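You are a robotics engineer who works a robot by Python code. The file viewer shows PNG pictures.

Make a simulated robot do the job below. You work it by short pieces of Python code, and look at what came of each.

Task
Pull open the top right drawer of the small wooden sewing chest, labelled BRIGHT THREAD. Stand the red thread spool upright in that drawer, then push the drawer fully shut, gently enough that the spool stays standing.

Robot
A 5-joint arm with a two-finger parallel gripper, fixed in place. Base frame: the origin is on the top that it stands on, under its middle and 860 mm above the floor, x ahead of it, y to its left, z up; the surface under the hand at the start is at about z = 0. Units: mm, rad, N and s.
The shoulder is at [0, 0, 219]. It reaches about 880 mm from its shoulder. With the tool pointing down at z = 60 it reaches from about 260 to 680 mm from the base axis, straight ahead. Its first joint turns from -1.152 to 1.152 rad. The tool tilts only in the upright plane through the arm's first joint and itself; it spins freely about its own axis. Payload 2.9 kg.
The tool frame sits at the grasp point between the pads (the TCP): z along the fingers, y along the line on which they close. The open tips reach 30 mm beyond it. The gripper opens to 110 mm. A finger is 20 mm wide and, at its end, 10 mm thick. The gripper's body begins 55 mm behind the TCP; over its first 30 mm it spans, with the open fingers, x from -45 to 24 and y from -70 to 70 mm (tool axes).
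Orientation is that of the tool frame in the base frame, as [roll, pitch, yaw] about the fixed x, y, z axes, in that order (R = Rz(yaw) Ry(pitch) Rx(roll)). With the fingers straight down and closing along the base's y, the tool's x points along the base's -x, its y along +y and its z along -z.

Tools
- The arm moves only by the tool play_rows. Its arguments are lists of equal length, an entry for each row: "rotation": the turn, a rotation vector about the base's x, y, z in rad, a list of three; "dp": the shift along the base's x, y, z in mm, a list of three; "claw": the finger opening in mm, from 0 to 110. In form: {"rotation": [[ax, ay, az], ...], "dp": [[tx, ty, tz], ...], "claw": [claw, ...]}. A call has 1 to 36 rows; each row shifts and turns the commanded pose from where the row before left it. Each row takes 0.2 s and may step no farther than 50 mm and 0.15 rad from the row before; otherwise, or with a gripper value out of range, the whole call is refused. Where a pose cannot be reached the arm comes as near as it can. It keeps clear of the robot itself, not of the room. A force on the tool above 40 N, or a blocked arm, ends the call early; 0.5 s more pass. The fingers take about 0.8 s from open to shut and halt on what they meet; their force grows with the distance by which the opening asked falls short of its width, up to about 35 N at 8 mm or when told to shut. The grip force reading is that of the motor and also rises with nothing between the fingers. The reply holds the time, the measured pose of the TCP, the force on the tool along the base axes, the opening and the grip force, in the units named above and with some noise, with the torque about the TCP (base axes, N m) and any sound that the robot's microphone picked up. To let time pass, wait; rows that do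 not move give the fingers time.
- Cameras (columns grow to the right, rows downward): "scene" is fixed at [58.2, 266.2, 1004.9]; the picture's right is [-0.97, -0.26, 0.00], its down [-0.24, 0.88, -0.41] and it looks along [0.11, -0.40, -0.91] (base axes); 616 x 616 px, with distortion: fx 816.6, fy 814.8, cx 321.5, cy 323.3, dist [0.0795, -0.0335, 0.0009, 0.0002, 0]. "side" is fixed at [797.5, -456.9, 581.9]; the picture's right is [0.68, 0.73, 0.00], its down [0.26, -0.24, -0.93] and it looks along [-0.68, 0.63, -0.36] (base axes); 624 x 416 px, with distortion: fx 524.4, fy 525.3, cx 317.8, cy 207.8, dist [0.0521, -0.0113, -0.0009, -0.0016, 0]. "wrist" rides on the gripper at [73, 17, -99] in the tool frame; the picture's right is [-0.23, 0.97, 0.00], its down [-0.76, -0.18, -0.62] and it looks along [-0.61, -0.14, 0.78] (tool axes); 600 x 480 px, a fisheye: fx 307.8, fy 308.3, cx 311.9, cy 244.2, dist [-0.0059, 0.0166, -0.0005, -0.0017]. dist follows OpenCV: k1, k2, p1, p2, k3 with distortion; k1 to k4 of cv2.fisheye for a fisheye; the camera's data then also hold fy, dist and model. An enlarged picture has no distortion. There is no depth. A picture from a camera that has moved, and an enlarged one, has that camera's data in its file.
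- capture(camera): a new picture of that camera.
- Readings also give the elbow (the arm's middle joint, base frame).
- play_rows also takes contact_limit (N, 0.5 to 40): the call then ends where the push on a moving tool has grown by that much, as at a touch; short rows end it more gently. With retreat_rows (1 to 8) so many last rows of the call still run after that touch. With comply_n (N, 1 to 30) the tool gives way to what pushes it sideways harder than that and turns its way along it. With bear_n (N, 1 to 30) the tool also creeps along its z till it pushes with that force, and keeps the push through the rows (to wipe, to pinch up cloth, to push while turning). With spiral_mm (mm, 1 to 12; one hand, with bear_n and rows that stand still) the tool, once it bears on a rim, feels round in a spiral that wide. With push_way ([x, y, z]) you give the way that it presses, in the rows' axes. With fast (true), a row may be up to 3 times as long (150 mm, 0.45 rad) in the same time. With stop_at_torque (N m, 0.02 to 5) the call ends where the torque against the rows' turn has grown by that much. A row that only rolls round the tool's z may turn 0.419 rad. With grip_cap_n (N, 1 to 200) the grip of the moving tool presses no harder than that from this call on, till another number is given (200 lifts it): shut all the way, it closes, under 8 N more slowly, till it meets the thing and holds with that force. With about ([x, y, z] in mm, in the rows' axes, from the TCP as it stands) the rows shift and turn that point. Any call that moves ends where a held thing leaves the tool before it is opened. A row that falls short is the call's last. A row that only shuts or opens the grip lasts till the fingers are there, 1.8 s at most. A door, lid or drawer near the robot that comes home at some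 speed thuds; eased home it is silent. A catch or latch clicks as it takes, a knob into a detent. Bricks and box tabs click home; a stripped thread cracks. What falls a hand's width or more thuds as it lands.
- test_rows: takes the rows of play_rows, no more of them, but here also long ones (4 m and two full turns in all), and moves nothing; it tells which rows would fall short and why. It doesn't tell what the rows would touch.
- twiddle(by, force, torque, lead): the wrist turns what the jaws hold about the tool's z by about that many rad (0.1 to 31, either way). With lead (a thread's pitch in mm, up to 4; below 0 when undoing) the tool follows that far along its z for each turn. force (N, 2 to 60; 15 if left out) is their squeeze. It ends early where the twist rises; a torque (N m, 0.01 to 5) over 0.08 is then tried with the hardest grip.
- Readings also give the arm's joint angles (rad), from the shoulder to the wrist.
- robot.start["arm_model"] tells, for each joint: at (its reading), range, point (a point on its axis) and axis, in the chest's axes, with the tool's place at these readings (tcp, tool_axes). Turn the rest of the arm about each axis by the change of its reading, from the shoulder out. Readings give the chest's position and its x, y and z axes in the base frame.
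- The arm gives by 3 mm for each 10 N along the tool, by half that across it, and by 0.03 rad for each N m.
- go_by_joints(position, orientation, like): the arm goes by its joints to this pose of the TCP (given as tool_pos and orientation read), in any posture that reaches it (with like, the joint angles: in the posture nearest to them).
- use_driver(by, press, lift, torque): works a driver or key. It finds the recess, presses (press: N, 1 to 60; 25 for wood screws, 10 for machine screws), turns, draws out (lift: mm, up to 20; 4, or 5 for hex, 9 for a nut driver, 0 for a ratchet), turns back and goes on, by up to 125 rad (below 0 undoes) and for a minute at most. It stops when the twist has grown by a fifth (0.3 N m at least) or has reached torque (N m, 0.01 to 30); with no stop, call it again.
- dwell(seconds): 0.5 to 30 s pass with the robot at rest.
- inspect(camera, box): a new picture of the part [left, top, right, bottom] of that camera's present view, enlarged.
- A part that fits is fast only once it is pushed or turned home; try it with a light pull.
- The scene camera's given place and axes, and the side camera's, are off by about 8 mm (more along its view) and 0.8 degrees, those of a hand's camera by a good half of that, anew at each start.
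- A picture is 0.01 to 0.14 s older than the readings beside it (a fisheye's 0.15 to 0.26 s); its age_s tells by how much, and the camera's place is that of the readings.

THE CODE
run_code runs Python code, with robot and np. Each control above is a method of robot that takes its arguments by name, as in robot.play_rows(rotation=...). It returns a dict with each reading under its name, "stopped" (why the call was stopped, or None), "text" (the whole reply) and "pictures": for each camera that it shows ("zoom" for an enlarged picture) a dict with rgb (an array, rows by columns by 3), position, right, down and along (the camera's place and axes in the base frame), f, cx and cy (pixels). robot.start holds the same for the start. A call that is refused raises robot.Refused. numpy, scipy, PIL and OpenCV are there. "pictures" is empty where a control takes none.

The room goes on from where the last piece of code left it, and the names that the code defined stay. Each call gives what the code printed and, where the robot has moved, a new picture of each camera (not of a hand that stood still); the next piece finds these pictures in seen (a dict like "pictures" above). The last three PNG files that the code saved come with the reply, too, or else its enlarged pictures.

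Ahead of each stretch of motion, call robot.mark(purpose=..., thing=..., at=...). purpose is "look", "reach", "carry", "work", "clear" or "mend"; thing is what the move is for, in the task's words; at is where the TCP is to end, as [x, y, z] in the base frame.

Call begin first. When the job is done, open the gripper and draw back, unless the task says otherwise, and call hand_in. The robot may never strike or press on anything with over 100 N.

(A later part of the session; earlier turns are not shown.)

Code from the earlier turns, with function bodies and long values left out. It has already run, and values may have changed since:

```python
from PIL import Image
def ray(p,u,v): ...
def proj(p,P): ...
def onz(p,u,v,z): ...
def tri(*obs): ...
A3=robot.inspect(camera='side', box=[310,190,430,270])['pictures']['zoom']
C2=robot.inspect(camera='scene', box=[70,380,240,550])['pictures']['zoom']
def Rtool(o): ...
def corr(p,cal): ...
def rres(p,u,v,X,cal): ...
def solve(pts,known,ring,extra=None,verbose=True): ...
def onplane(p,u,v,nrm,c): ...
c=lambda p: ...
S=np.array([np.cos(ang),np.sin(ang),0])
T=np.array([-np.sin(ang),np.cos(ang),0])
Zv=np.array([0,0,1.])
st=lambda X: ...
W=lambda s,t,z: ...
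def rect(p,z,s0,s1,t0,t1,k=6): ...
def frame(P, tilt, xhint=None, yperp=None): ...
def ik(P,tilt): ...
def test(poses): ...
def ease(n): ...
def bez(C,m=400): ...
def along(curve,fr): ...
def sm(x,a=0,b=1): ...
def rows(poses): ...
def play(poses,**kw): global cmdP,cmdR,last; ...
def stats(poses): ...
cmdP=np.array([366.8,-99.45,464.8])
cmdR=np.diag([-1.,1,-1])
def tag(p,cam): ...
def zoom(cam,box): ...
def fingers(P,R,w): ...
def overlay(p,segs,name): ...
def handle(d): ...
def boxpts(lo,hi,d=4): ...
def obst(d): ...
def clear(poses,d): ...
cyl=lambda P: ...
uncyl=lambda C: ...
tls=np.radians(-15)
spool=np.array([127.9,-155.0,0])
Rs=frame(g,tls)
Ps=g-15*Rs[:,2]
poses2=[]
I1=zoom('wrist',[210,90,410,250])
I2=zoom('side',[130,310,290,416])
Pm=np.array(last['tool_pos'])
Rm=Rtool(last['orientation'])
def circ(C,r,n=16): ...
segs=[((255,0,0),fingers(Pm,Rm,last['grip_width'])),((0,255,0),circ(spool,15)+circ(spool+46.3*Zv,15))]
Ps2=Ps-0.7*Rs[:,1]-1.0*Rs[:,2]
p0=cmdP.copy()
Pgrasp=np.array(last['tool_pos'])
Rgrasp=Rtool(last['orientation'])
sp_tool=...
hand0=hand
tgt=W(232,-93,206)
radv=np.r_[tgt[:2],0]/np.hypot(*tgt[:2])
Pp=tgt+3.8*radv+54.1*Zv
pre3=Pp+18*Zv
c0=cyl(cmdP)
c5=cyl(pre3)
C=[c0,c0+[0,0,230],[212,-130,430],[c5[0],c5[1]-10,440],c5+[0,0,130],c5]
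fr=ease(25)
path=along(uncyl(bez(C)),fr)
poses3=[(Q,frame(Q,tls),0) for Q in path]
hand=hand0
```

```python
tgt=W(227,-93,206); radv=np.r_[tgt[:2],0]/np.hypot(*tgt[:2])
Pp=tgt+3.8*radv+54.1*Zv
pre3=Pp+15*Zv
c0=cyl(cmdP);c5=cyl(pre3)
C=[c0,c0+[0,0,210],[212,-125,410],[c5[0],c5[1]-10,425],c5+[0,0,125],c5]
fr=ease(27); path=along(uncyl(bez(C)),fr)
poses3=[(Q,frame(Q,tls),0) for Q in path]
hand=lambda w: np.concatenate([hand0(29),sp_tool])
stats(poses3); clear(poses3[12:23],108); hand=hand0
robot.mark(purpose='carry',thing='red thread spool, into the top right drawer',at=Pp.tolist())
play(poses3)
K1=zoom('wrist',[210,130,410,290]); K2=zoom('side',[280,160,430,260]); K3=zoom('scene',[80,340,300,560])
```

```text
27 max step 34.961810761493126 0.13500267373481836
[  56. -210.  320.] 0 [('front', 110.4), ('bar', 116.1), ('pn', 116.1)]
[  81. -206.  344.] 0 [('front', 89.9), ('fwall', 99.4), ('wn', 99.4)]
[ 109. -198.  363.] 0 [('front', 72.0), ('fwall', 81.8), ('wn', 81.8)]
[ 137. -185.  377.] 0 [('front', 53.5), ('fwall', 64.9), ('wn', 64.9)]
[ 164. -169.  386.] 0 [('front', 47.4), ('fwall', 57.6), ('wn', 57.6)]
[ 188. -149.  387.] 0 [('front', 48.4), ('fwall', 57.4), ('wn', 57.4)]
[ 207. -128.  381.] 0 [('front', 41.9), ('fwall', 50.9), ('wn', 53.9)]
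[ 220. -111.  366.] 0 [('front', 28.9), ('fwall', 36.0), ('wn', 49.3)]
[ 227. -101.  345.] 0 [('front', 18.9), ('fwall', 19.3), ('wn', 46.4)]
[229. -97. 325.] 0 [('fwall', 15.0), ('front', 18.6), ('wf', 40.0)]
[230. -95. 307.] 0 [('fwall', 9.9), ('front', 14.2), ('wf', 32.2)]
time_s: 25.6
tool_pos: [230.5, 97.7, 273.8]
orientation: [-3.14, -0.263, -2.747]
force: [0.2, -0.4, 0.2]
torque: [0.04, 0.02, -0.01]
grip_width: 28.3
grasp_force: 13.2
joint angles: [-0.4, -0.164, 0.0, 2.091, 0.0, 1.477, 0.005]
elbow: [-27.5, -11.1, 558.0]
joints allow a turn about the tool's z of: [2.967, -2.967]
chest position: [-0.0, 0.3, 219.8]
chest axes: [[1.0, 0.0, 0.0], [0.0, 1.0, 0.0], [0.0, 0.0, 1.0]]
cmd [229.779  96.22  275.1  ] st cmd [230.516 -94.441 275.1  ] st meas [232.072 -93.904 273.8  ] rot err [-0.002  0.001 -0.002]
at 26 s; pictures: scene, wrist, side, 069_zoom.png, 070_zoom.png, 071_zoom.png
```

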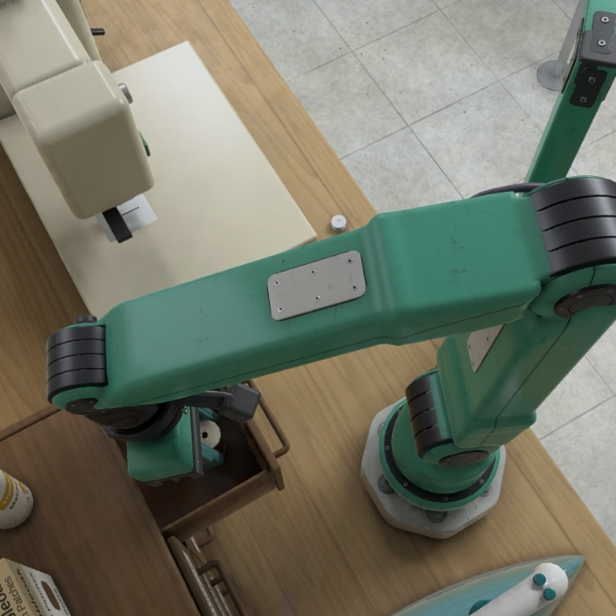

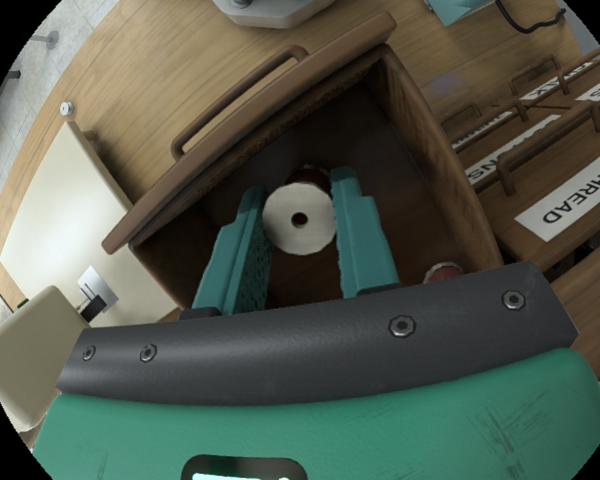

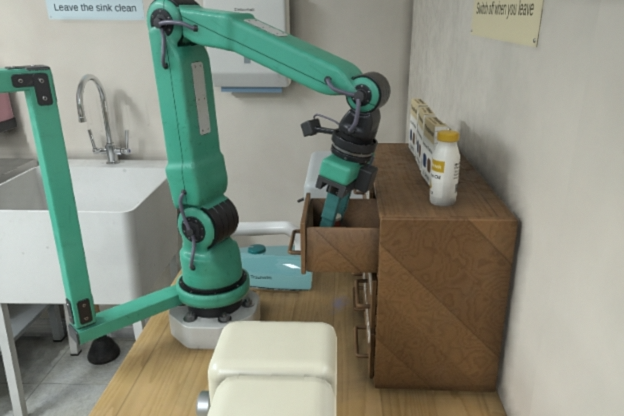

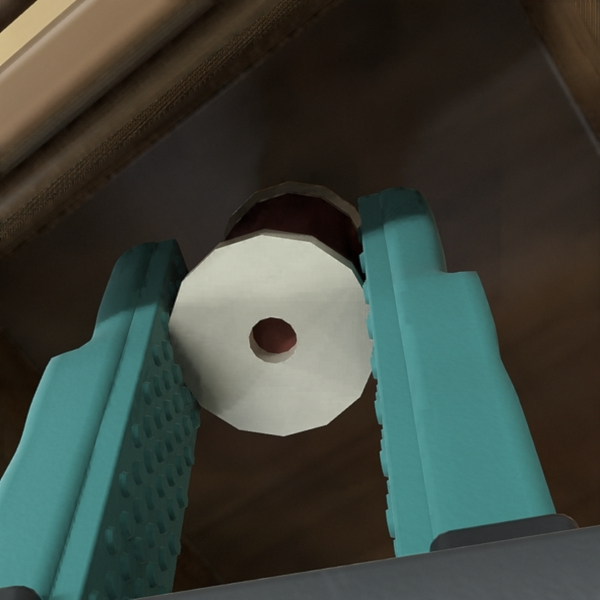

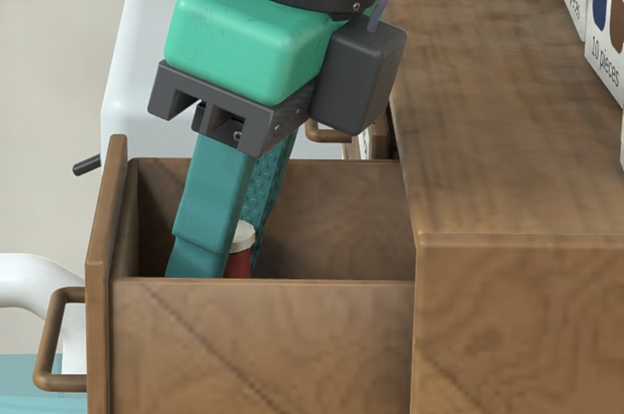

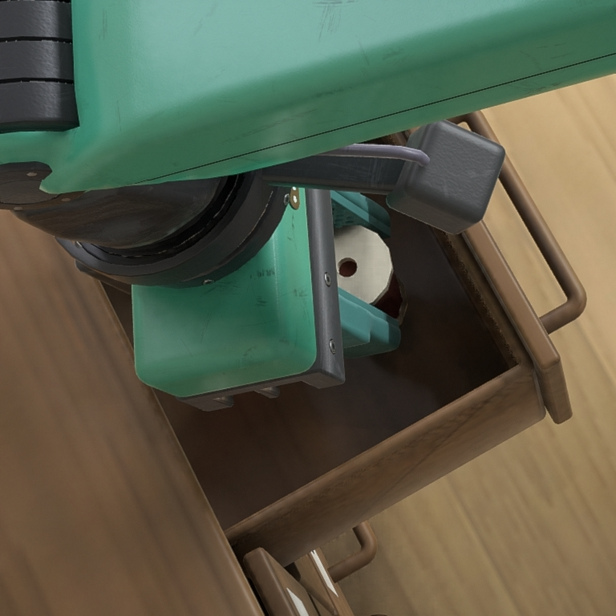

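```python
p0=cmdP.copy();R0=cmdR.copy()
dz=np.cumsum([2.5,2.5,2,1.5]+[1.1]*10)
play([(p0-d*Zv,R0,0) for d in dz],contact_limit=2.5)
L1z=zoom('wrist',[210,130,410,290]); L2z=zoom('side',[280,160,430,260])
```

```text
time_s: 28.6
tool_pos: [229.8, 97.5, 260.3]
orientation: [-3.14, -0.263, -2.747]
force: [0.3, 0.1, 1.2]
torque: [0.01, 0.01, 0.03]
grip_width: 28.3
grasp_force: 13.4
joint angles: [-0.401, -0.152, 0.0, 2.122, 0.0, 1.433, 0.005]
elbow: [-21.6, -7.0, 558.8]
joints allow a turn about the tool's z of: [2.967, -2.967]
chest position: [-0.0, 0.3, 219.8]
chest axes: [[1.0, 0.0, 0.0], [0.0, 1.0, 0.0], [0.0, 0.0, 1.0]]
stopped in row 12: the force on the tool changed by as much as was asked; the commanded pose now lies on the row's line, as far along as the tool got
cmd [229.8  97.5 260.3] st cmd [231.436 -93.55  260.3  ] st meas [231.436 -93.55  260.3  ] rot err [0. 0. 0.]
at 29 s; pictures: scene, wrist, side, 074_zoom.png, 075_zoom.png
```

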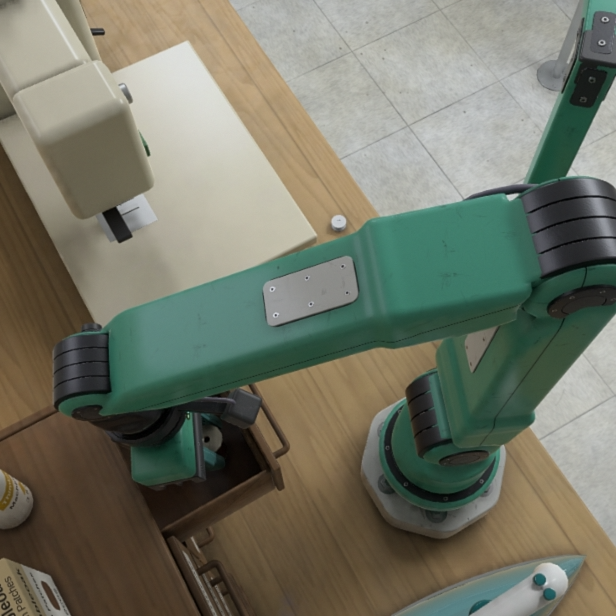

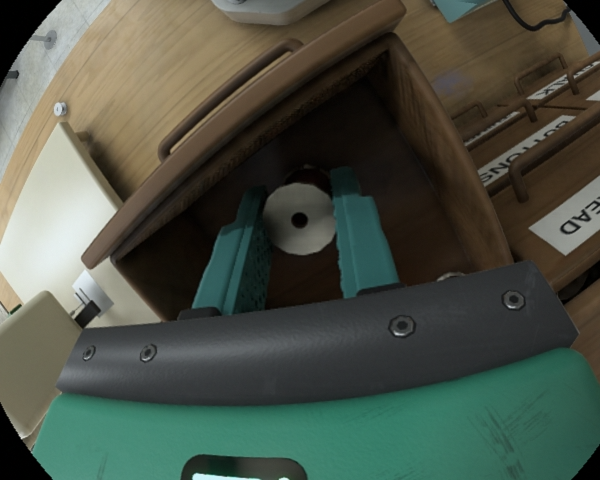

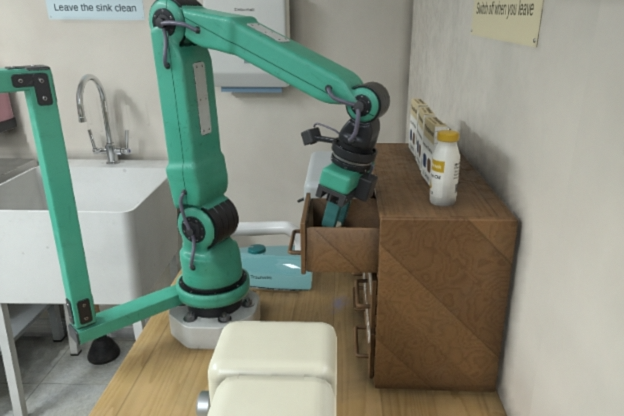

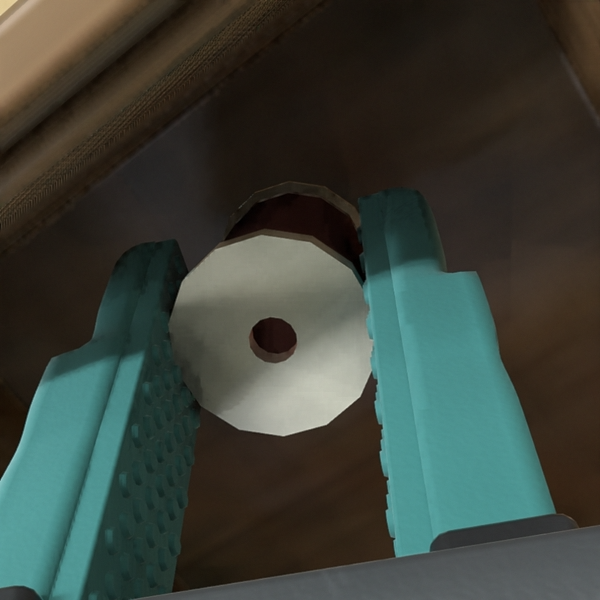

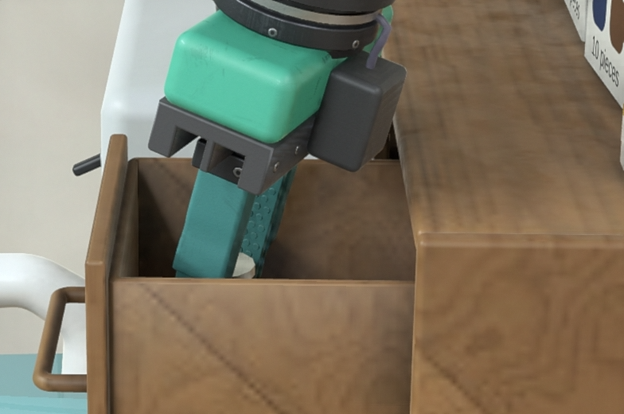

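```python
cmdP=np.array([p0[0],p0[1],260.3]);cmdR=R0.copy()
robot.mark(purpose='clear',thing='red thread spool',at=(cmdP+70*Zv).tolist())
play([(cmdP,cmdR,43)])
M1=zoom('wrist',[210,130,410,290])
tlp=np.radians(8)
def pushpose(s_front):
    # s_front: where the fingers' leading side is, at the bar's height
    b=W(s_front-10.1,-95.6,223.3); M=frame(b,tlp,-S)
    y=T-M[:,2]*(T@M[:,2]); y/=-np.linalg.norm(y)*-1
    if y@M[:,1]<0: y=-y
    M=np.stack([np.cross(y,M[:,2]),y,M[:,2]],1)
    return b-18*M[:,2],M
Pq,Rq=pushpose(160.7-8)
C=[cmdP,cmdP+70*Zv,cmdP+135*Zv,Pq-165*Rq[:,2],Pq-70*Rq[:,2],Pq]
fr=ease(16); path=along(bez(C),fr)
a0=np.arctan2(cmdP[1],cmdP[0]); xq=Rq[:,0]-Rq[:,2]*Rq[2,0]/Rq[2,2]; a1=np.arctan2(-xq[1],-xq[0])
poses4=[]
for f,Q in zip(fr,path):
    k=sm(f,0.15,0.85); a=a0+(a1-a0)*k
    poses4.append((Q,frame(Q,tls+(tlp-tls)*k,[-np.cos(a),-np.sin(a),0]),43 if f<0.28 else max(0,43-43*(f-0.2)/0.35)))
poses4=[(Q,M,0 if w<12 else w) for Q,M,w in poses4]
stats(poses4); clear(poses4,108)
pp=[pushpose(s_)+(0,) for s_ in np.linspace(155,270,8)]
print(test(poses4+pp)); clear(pp[-1:],0)
```

```text
time_s: 29.1
tool_pos: [229.8, 97.4, 260.2]
orientation: [-3.14, -0.263, -2.747]
force: [0.2, -0.2, 0.4]
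mean force: [0.23, -0.01, 0.17]
torque: [-0.02, 0.01, -0.03]
grip_width: 43.2
grasp_force: 0.0
joint angles: [-0.4, -0.152, 0.0, 2.122, 0.0, 1.433, 0.005]
elbow: [-21.6, -7.0, 558.8]
joints allow a turn about the tool's z of: [2.967, -2.967]
chest position: [-0.0, 0.3, 219.8]
chest axes: [[1.0, 0.0, 0.0], [0.0, 1.0, 0.0], [0.0, 0.0, 1.0]]
cmd [229.779  96.22  260.3  ] st cmd [230.516 -94.441 260.3  ] st meas [231.365 -93.621 260.2  ] rot err [-0.002  0.001 -0.002]
16 max step 26.311177127723326 0.11218849291657845
[231. -94. 263.] 43 [('fwall', 6.5), ('chest', 11.0), ('front', 12.0)]
[230. -94. 271.] 43 [('fwall', 6.4), ('front', 11.9), ('chest', 17.7)]
[230. -94. 283.] 43 [('fwall', 6.2), ('front', 11.7), ('wf', 24.2)]
[229. -94. 301.] 43 [('fwall', 4.9), ('front', 10.4), ('wf', 24.5)]
[225. -94. 321.] 43 [('front', 11.8), ('fwall', 18.1), ('wf', 30.4)]
[216. -93. 343.] 30 [('front', 30.1), ('fwall', 37.7), ('wf', 49.8)]
[198. -91. 361.] 18 [('front', 45.4), ('fwall', 53.7), ('wf', 66.8)]
[173. -89. 365.] 0 [('front', 49.2), ('fwall', 58.8), ('wf', 74.9)]
[152. -88. 349.] 0 [('front', 39.5), ('fwall', 50.7), ('wf', 68.4)]
[141. -89. 325.] 0 [('front', 31.7), ('fwall', 41.5), ('wf', 62.5)]
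[137. -90. 302.] 0 [('front', 33.0), ('fwall', 39.7), ('bar', 46.8)]
[137. -91. 281.] 0 [('bar', 27.0), ('front', 33.2), ('pf', 37.9)]
[138. -92. 264.] 0 [('bar', 12.1), ('pf', 30.3), ('front', 32.2)]
[139. -93. 251.] 0 [('bar', 7.9), ('front', 29.5), ('pf', 29.6)]
[140. -94. 244.] 0 [('bar', 7.6), ('front', 21.8), ('pf', 28.6)]
[141. -94. 241.] 0 [('bar', 7.6), ('front', 19.2), ('pf', 27.4)]
every row is in reach
[258. -95. 241.] 0 [('bar', 0.0), ('chest', 6.1), ('front', 19.1)]
at 29 s; pictures: scene, wrist, side, 078_zoom.png
```

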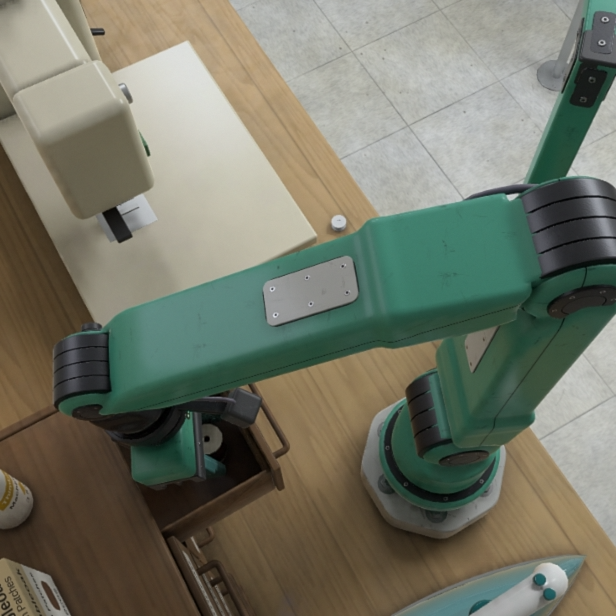

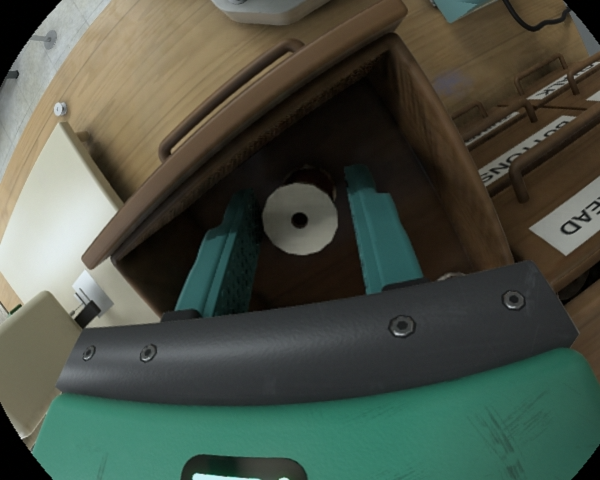

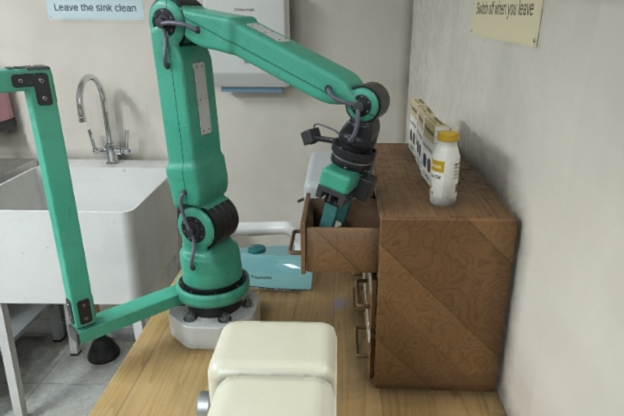

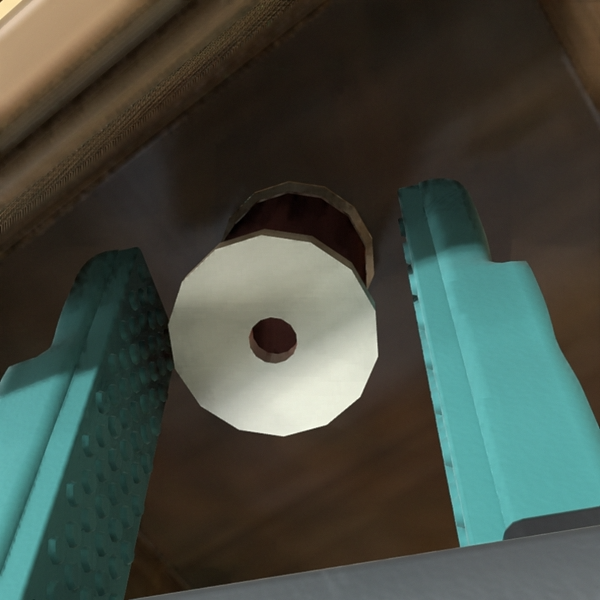

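```python
tlp=np.radians(10)
def pushpose(s_front):
    b=W(s_front-10.1,-95.6,223.3); M=frame(b,tlp,-S); z=M[:,2]
    x=np.cross(T,z); x/=np.linalg.norm(x)
    if x@M[:,0]<0: x=-x
    M=np.stack([x,np.cross(z,x),z],1)
    return b-19.5*z,M
Pq,Rq=pushpose(160.7-8)
C=[cmdP,cmdP-60*cmdR[:,2],cmdP+130*Zv,Pq-160*Rq[:,2]+8*S,Pq-70*Rq[:,2],Pq]
fr=ease(16); path=along(bez(C),fr)
a0=np.arctan2(cmdP[1],cmdP[0]); xq=Rq[:,0]-Rq[:,2]*Rq[2,0]/Rq[2,2]; a1=np.arctan2(-xq[1],-xq[0])
poses4=[]
for f,Q in zip(fr,path):
    k=sm(f,0.15,0.85); a=a0+(a1-a0)*k
    poses4.append((Q,frame(Q,tls+(tlp-tls)*k,[-np.cos(a),-np.sin(a),0]),43 if f<0.28 else max(0,43-43*(f-0.2)/0.35)))
poses4=[(Q,M,0 if w<12 else w) for Q,M,w in poses4]
stats(poses4); clear(poses4,108)
pp=[pushpose(s_)+(0,) for s_ in np.linspace(155,273,8)]
tx=test(poses4+pp); print(tx); clear(pp[-1:],0)
if 'every row' in tx:
    robot.mark(purpose='reach',thing='front of the top right drawer handle, to push it shut',at=Pq.tolist())
    play(poses4)
    N2=zoom('side',[250,160,430,280]); N3=zoom('scene',[80,340,300,560])
```

```text
16 max step 25.86400725051007 0.11712372413340316
[231. -95. 263.] 43 [('fwall', 7.0), ('chest', 10.5), ('front', 12.5)]
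[233. -95. 270.] 43 [('fwall', 8.5), ('front', 14.0), ('chest', 16.5)]
[234. -96. 283.] 43 [('fwall', 10.0), ('front', 15.5), ('wf', 25.5)]
[234. -96. 299.] 43 [('fwall', 9.9), ('front', 15.4), ('wf', 26.6)]
[230. -96. 319.] 43 [('front', 14.2), ('fwall', 17.9), ('wf', 31.3)]
[219. -94. 340.] 30 [('front', 28.1), ('fwall', 35.7), ('wf', 48.6)]
[201. -92. 357.] 18 [('front', 41.2), ('fwall', 49.4), ('wf', 63.0)]
[175. -88. 360.] 0 [('front', 45.0), ('fwall', 54.4), ('wf', 71.2)]
[153. -87. 347.] 0 [('front', 37.2), ('fwall', 48.3), ('wf', 65.9)]
[141. -87. 325.] 0 [('front', 30.9), ('fwall', 40.7), ('wf', 61.1)]
[137. -88. 302.] 0 [('front', 32.9), ('fwall', 39.6), ('bar', 47.2)]
[136. -90. 282.] 0 [('bar', 27.8), ('front', 33.4), ('pf', 38.1)]
[137. -92. 265.] 0 [('bar', 13.0), ('pf', 30.4), ('front', 32.4)]
[138. -93. 253.] 0 [('bar', 7.9), ('pf', 29.6), ('pn', 30.1)]
[139. -93. 245.] 0 [('bar', 7.4), ('front', 24.4), ('pn', 29.1)]
[140. -94. 243.] 0 [('bar', 7.4), ('front', 21.9), ('pf', 28.0)]
every row is in reach
[260. -94. 243.] 0 [('bar', 0.0), ('chest', 8.0), ('front', 17.2)]
time_s: 32.9
tool_pos: [166.2, 32.7, 241.3]
orientation: [-3.046, 0.144, -2.358]
force: [-0.1, -0.4, 0.0]
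torque: [0.0, 0.0, -0.01]
grip_width: 0.2
grasp_force: 5.3
joint angles: [-0.195, -0.719, 0.0, 2.538, 0.0, 1.148, -0.581]
elbow: [-198.4, -39.3, 494.5]
joints allow a turn about the tool's z of: [3.491, -2.269]
chest position: [-0.0, 0.3, 219.8]
chest axes: [[1.0, 0.0, 0.0], [0.0, 1.0, 0.0], [0.0, 0.0, 1.0]]
cmd [165.111  32.579 242.504] st cmd [139.787 -93.714 242.504] st meas [140.644 -94.399 241.3  ] rot err [-0.     0.002 -0.002]
at 33 s; pictures: scene, wrist, side, 083_zoom.png, 084_zoom.png
```

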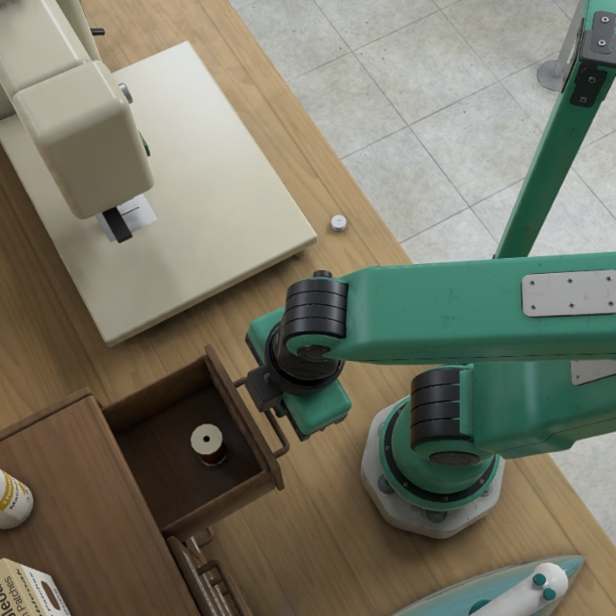

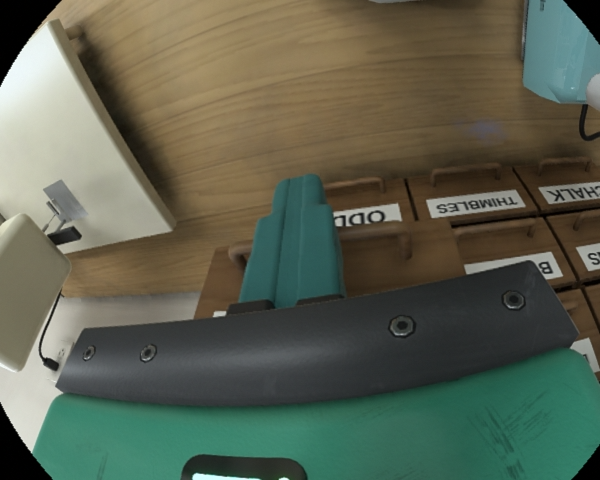

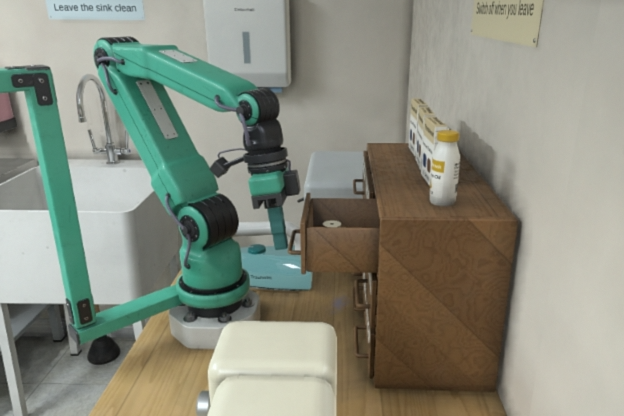

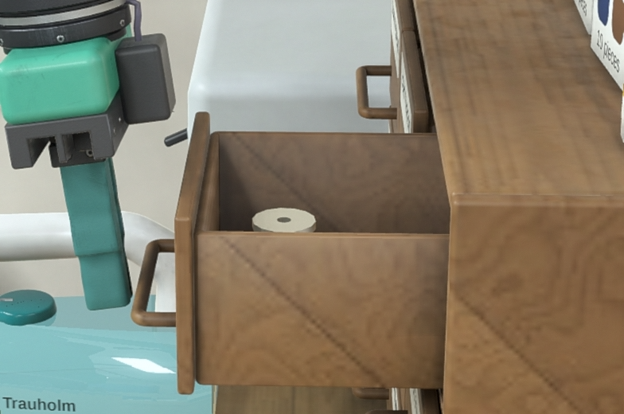

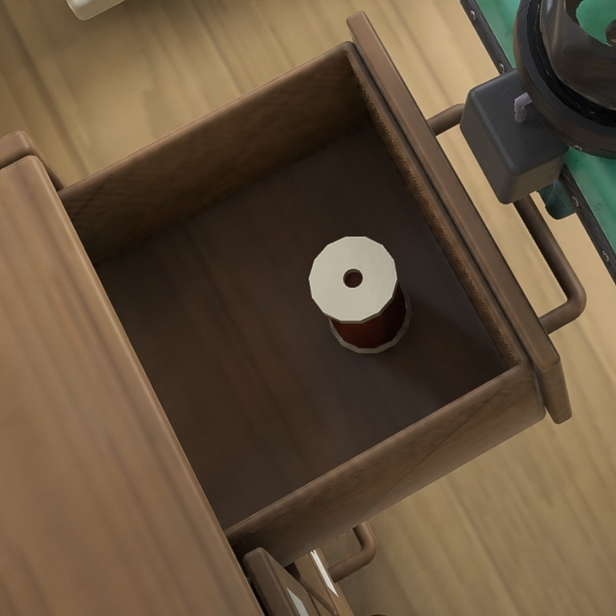

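```python
steps=[1.5,2.5,3,3,3.5,4]+[4.7]*12+[4,3,2,1]
ss=152.7+np.cumsum(steps); print(ss[-1])
poses5=[pushpose(s_)+(0,) for s_ in ss]
robot.mark(purpose='work',thing='push the top right drawer gently shut',at=pushpose(270)[0].tolist())
play(poses5,contact_limit=10)
O2=zoom('side',[300,170,420,250]); O3=zoom('scene',[90,400,230,540])
```

```text
236.60000000000002
time_s: 37.7
tool_pos: [225.3, 91.8, 240.9]
orientation: [-3.076, 0.159, -2.357]
force: [-0.5, -1.4, -0.8]
torque: [-0.03, -0.01, -0.01]
grip_width: 0.2
grasp_force: 6.4
joint angles: [-0.389, -0.436, 0.0, 2.391, 0.0, 1.012, -0.391]
elbow: [-108.5, -45.5, 537.9]
joints allow a turn about the tool's z of: [3.316, -2.618]
chest position: [-0.0, 0.3, 219.8]
chest axes: [[1.0, 0.0, 0.0], [0.0, 1.0, 0.0], [0.0, 0.0, 1.0]]
cmd [224.622  91.285 242.504] st cmd [223.38  -94.283 242.504] st meas [224.224 -94.399 240.9  ] rot err [-0.     0.003 -0.   ]
at 38 s; pictures: scene, wrist, side, 087_zoom.png, 088_zoom.png
```

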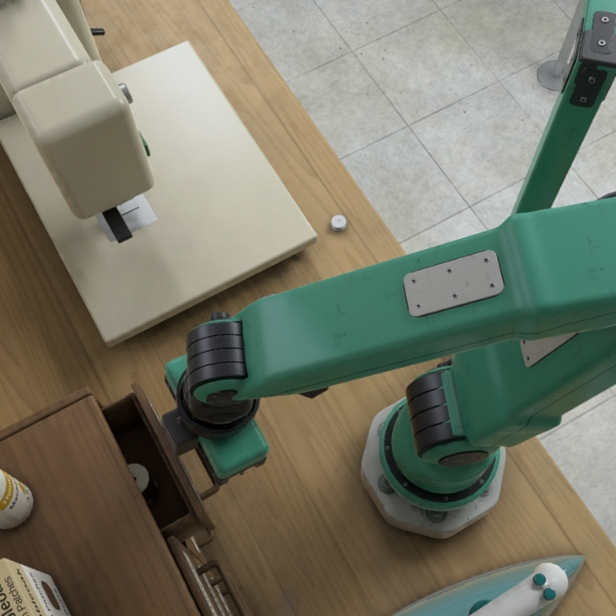

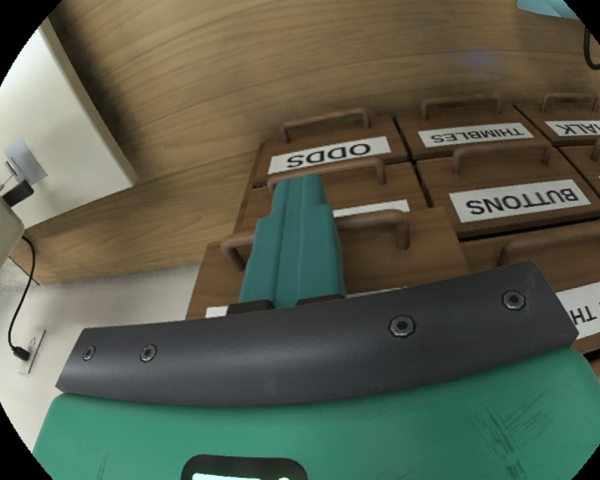

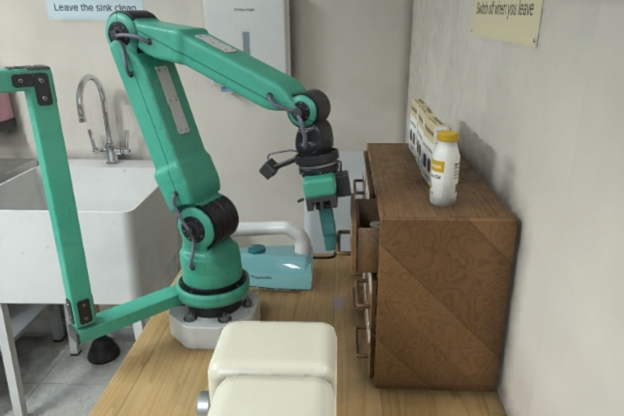

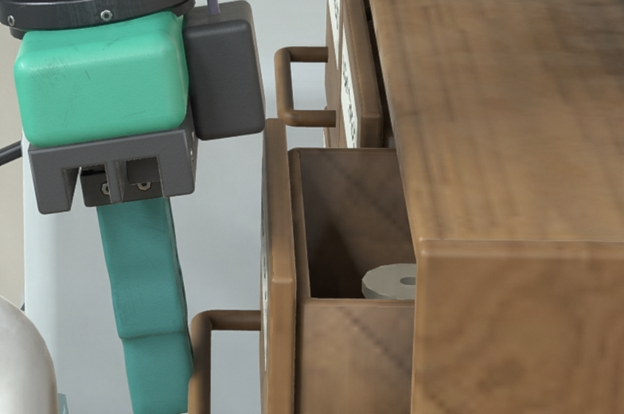

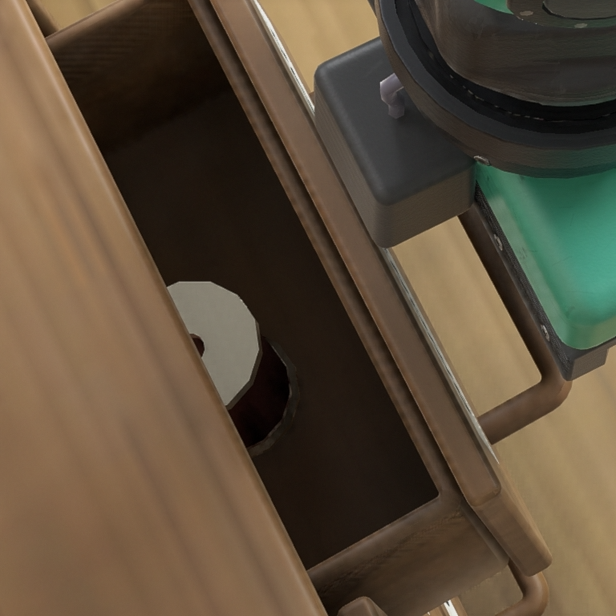

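```python
steps=[1,2,3,3.5,3.5,3.5,3.5,3,2.5,2,1.6]+[1.2]*10
ss=236.6+np.cumsum(steps); print(ss)
poses6=[pushpose(s_)+(0,) for s_ in ss]
play(poses6,contact_limit=6)
Q2=zoom('side',[310,190,430,270]); Q3=zoom('scene',[70,380,240,550])
Image.fromarray(np.vstack([A3['rgb'],Q2['rgb']])).save('cmp1.png')
Image.fromarray(np.hstack([C2['rgb'],Q3['rgb']])).save('cmp2.png')
```

```text
[237.6 239.6 242.6 246.1 249.6 253.1 256.6 259.6 262.1 264.1 265.7 266.9
 268.1 269.3 270.5 271.7 272.9 274.1 275.3 276.5 277.7]
time_s: 41.7
tool_pos: [248.8, 113.8, 241.7]
orientation: [-3.082, 0.159, -2.358]
force: [-0.2, 0.0, -1.1]
torque: [-0.03, -0.01, 0.0]
grip_width: 0.2
grasp_force: 5.3
joint angles: [-0.431, -0.328, 0.0, 2.314, 0.0, 0.988, -0.349]
elbow: [-76.9, -35.5, 550.9]
joints allow a turn about the tool's z of: [3.316, -2.618]
chest position: [-0.0, 0.3, 219.8]
chest axes: [[1.0, 0.0, 0.0], [0.0, 1.0, 0.0], [0.0, 0.0, 1.0]]
stopped in row 18: the force on the tool changed by as much as was asked; the commanded pose now lies on the row's line, as far along as the tool got
cmd [248.8 113.8 241.7] st cmd [256.397 -95.459 241.7  ] st meas [256.397 -95.459 241.7  ] rot err [0. 0. 0.]
at 42 s; pictures: scene, wrist, side, cmp1.png, cmp2.png
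```

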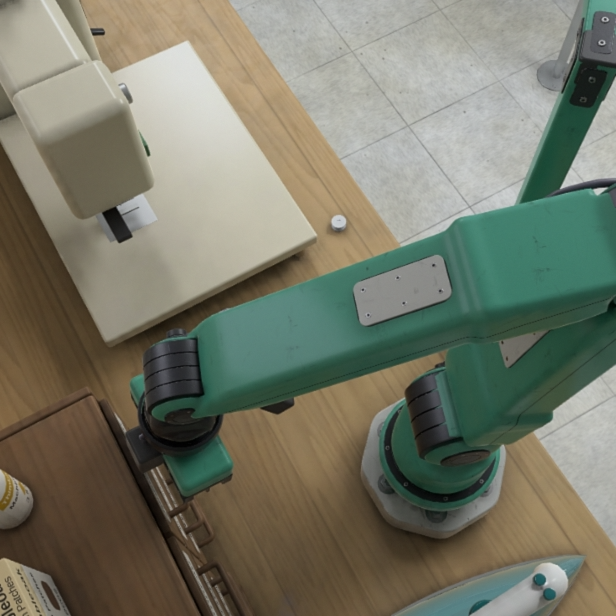

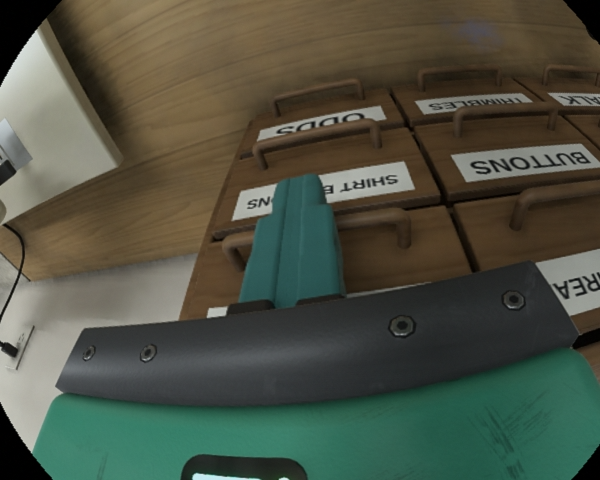

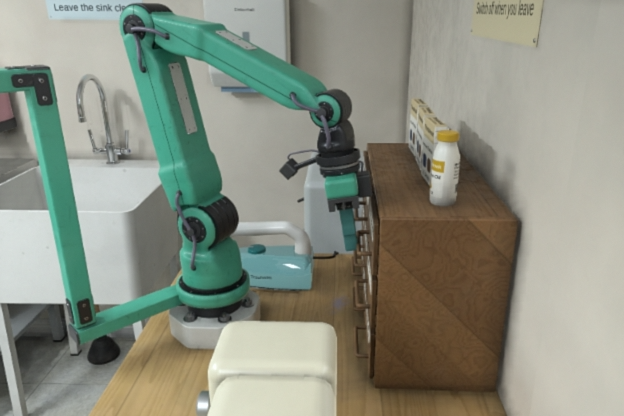

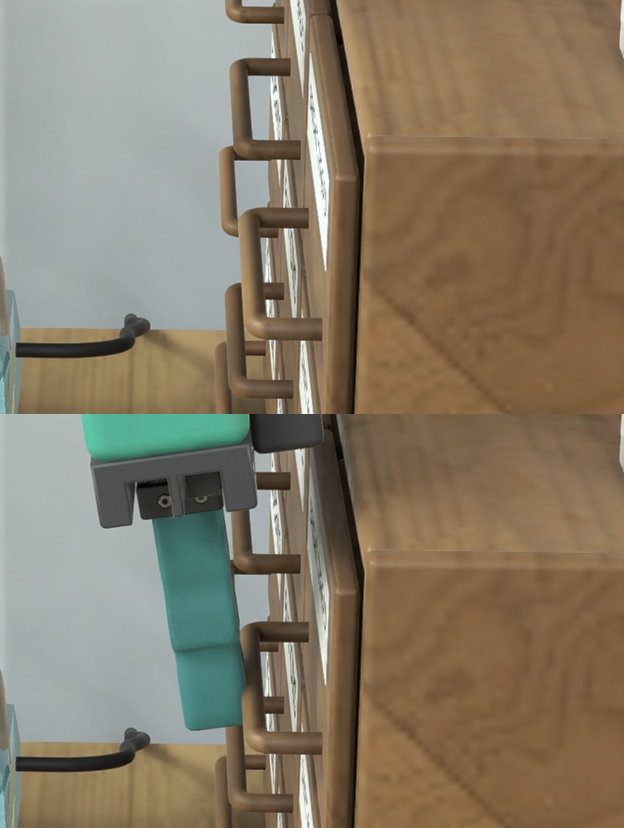

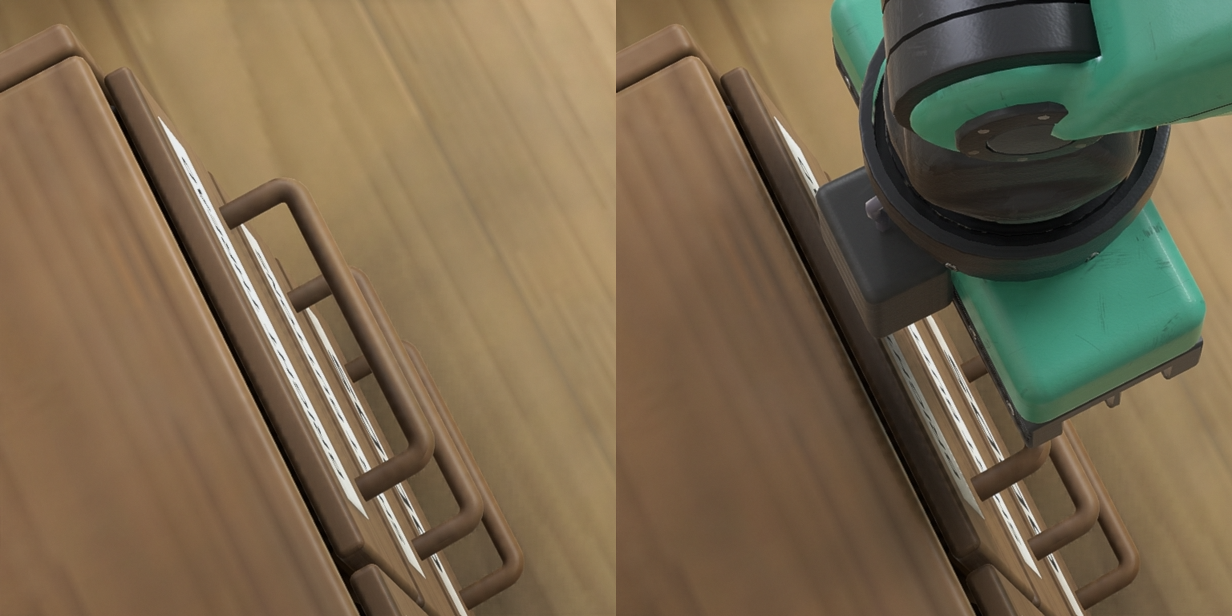

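```python
cmdP,cmdR=pushpose(269.6)
end=cmdP-55*S+105*Zv
fr=ease(9); path=along(bez([cmdP,cmdP-35*S+8*Zv,end-55*Zv,end]),fr)
xq=cmdR[:,0]-cmdR[:,2]*cmdR[2,0]/cmdR[2,2]
poses7=[(Q,frame(Q,tlp,xq),w) for Q,w in zip(path,[0,0,20,45,70,95,110,110,110])]
stats(poses7); clear(poses7,0); tx=test(poses7); print(tx)
if 'every row' in tx:
    robot.mark(purpose='clear',thing='top right drawer, now shut',at=end.tolist())
    play(poses7)
    R2=zoom('side',[310,190,430,270]); R3=zoom('scene',[70,380,240,550])
    Image.fromarray(np.vstack([A3['rgb'],R2['rgb']])).save('cmp1.png')
    Image.fromarray(np.hstack([C2['rgb'],R3['rgb']])).save('cmp2.png')
```

```text
9 max step 22.116923791433656 0.00344056396482047
[253. -94. 243.] 0 [('bar', 2.0), ('chest', 13.5), ('front', 23.3)]
[242. -94. 248.] 0 [('bar', 11.4), ('chest', 24.3), ('pn', 30.5)]
[229. -94. 258.] 20 [('bar', 24.8), ('pn', 31.4), ('pf', 31.5)]
[217. -94. 275.] 45 [('bar', 41.0), ('pf', 41.6), ('pn', 44.0)]
[208. -94. 295.] 70 [('bar', 58.7), ('pf', 58.7), ('pn', 63.2)]
[204. -94. 316.] 95 [('front', 72.9), ('left', 75.4), ('bar', 76.0)]
[202. -94. 333.] 110 [('front', 76.2), ('left', 77.1), ('chest', 81.4)]
[201. -94. 344.] 110 [('front', 79.6), ('left', 80.4), ('chest', 82.6)]
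[201. -94. 348.] 110 [('front', 80.9), ('left', 81.8), ('chest', 83.3)]
every row is in reach
time_s: 43.8
tool_pos: [210.6, 75.8, 347.0]
orientation: [-3.07, 0.157, -2.355]
force: [0.2, 0.3, 0.5]
torque: [0.01, -0.02, 0.0]
grip_width: 109.9
grasp_force: 0.0
joint angles: [-0.349, -0.545, 0.0, 2.142, 0.0, 1.374, -0.433]
elbow: [-142.7, -50.0, 524.5]
joints allow a turn about the tool's z of: [3.316, -2.443]
chest position: [-0.0, 0.3, 219.8]
chest axes: [[1.0, 0.0, 0.0], [0.0, 1.0, 0.0], [0.0, 0.0, 1.0]]
cmd [209.128  75.585 347.504] st cmd [201.323 -94.429 347.504] st meas [202.515 -95.318 347.   ] rot err [ 0.001  0.003 -0.   ]
at 44 s; pictures: scene, wrist, side, cmp1.png, cmp2.png
```

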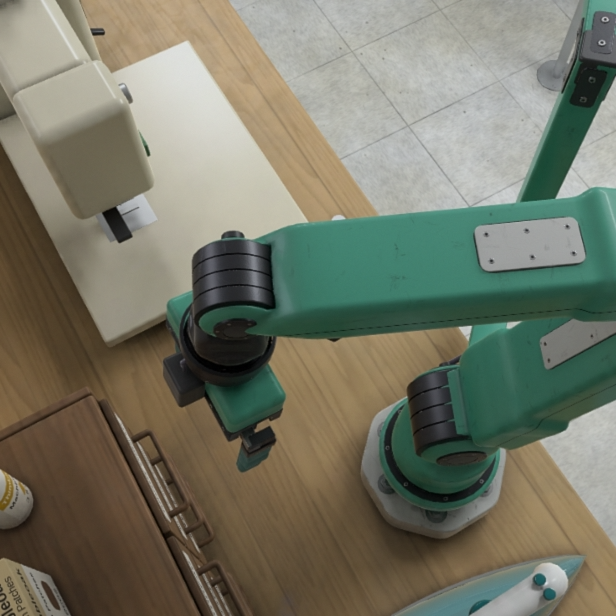

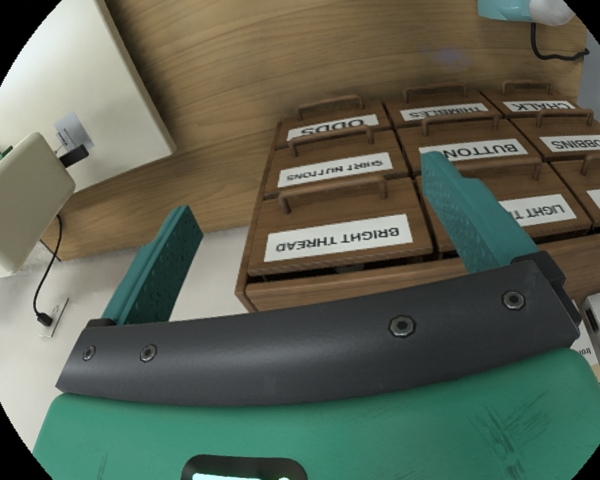

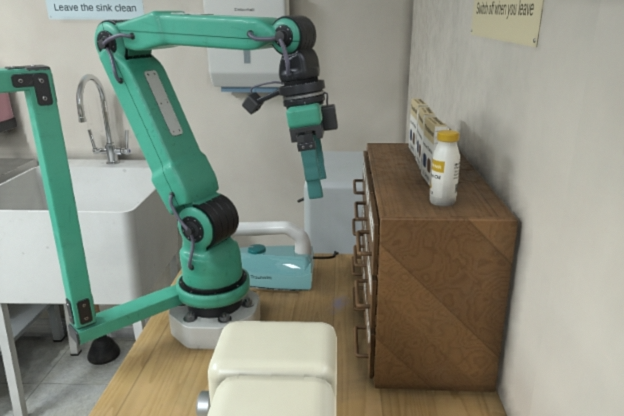

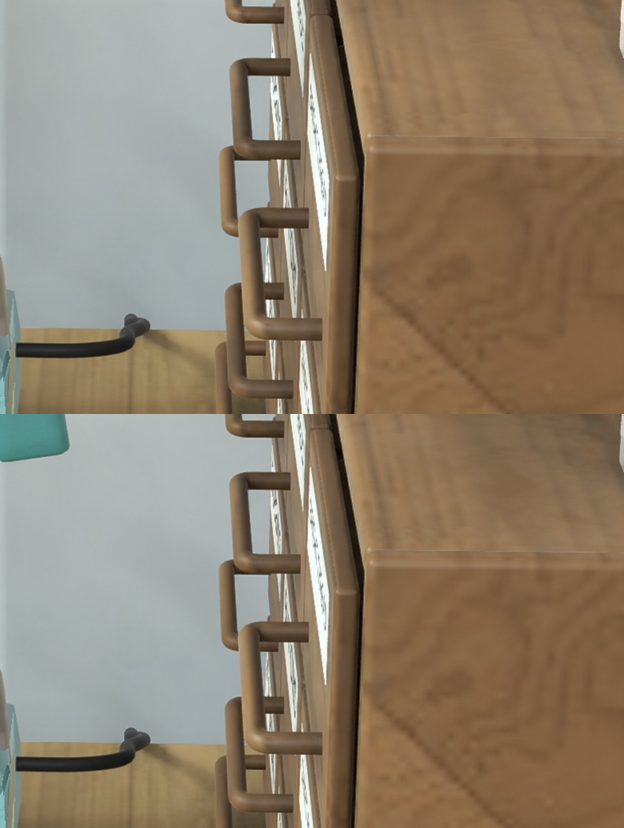

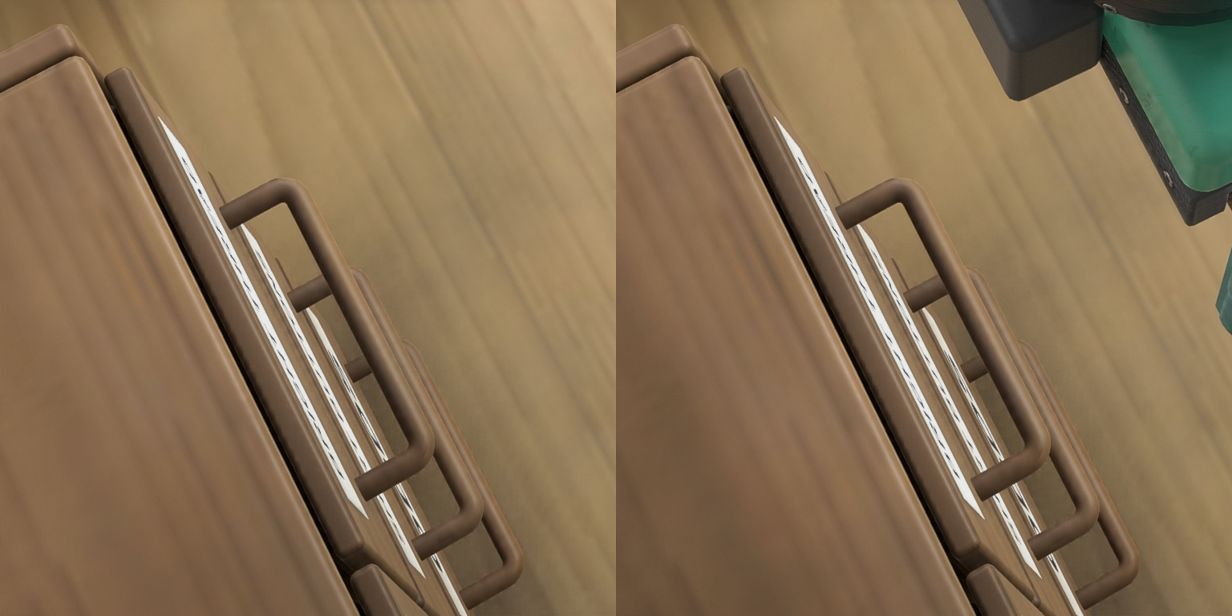

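```python
U=zoom('wrist',[300,228,400,308])
U2=dict(U); U2['rgb']=(255*(U['rgb']/255.)**0.6).astype(np.uint8)
top=tri((c(N3),353,278),(c(N2),284,219))[0]; print(st(top))
overlay(U2,[((0,255,0),circ(top+108.5*S,15))],'slit.png')
```

```text
[228.266 -92.541 254.576]
at 44 s; pictures: slit.png
```

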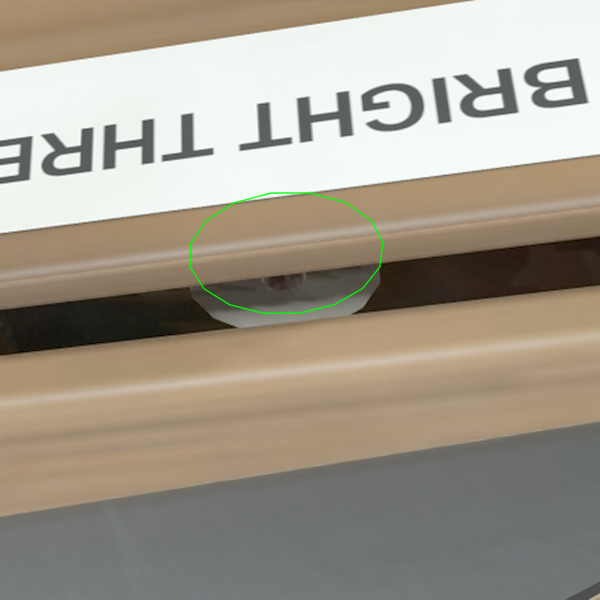

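Request:
hand_in()

```text
Handed in.
```

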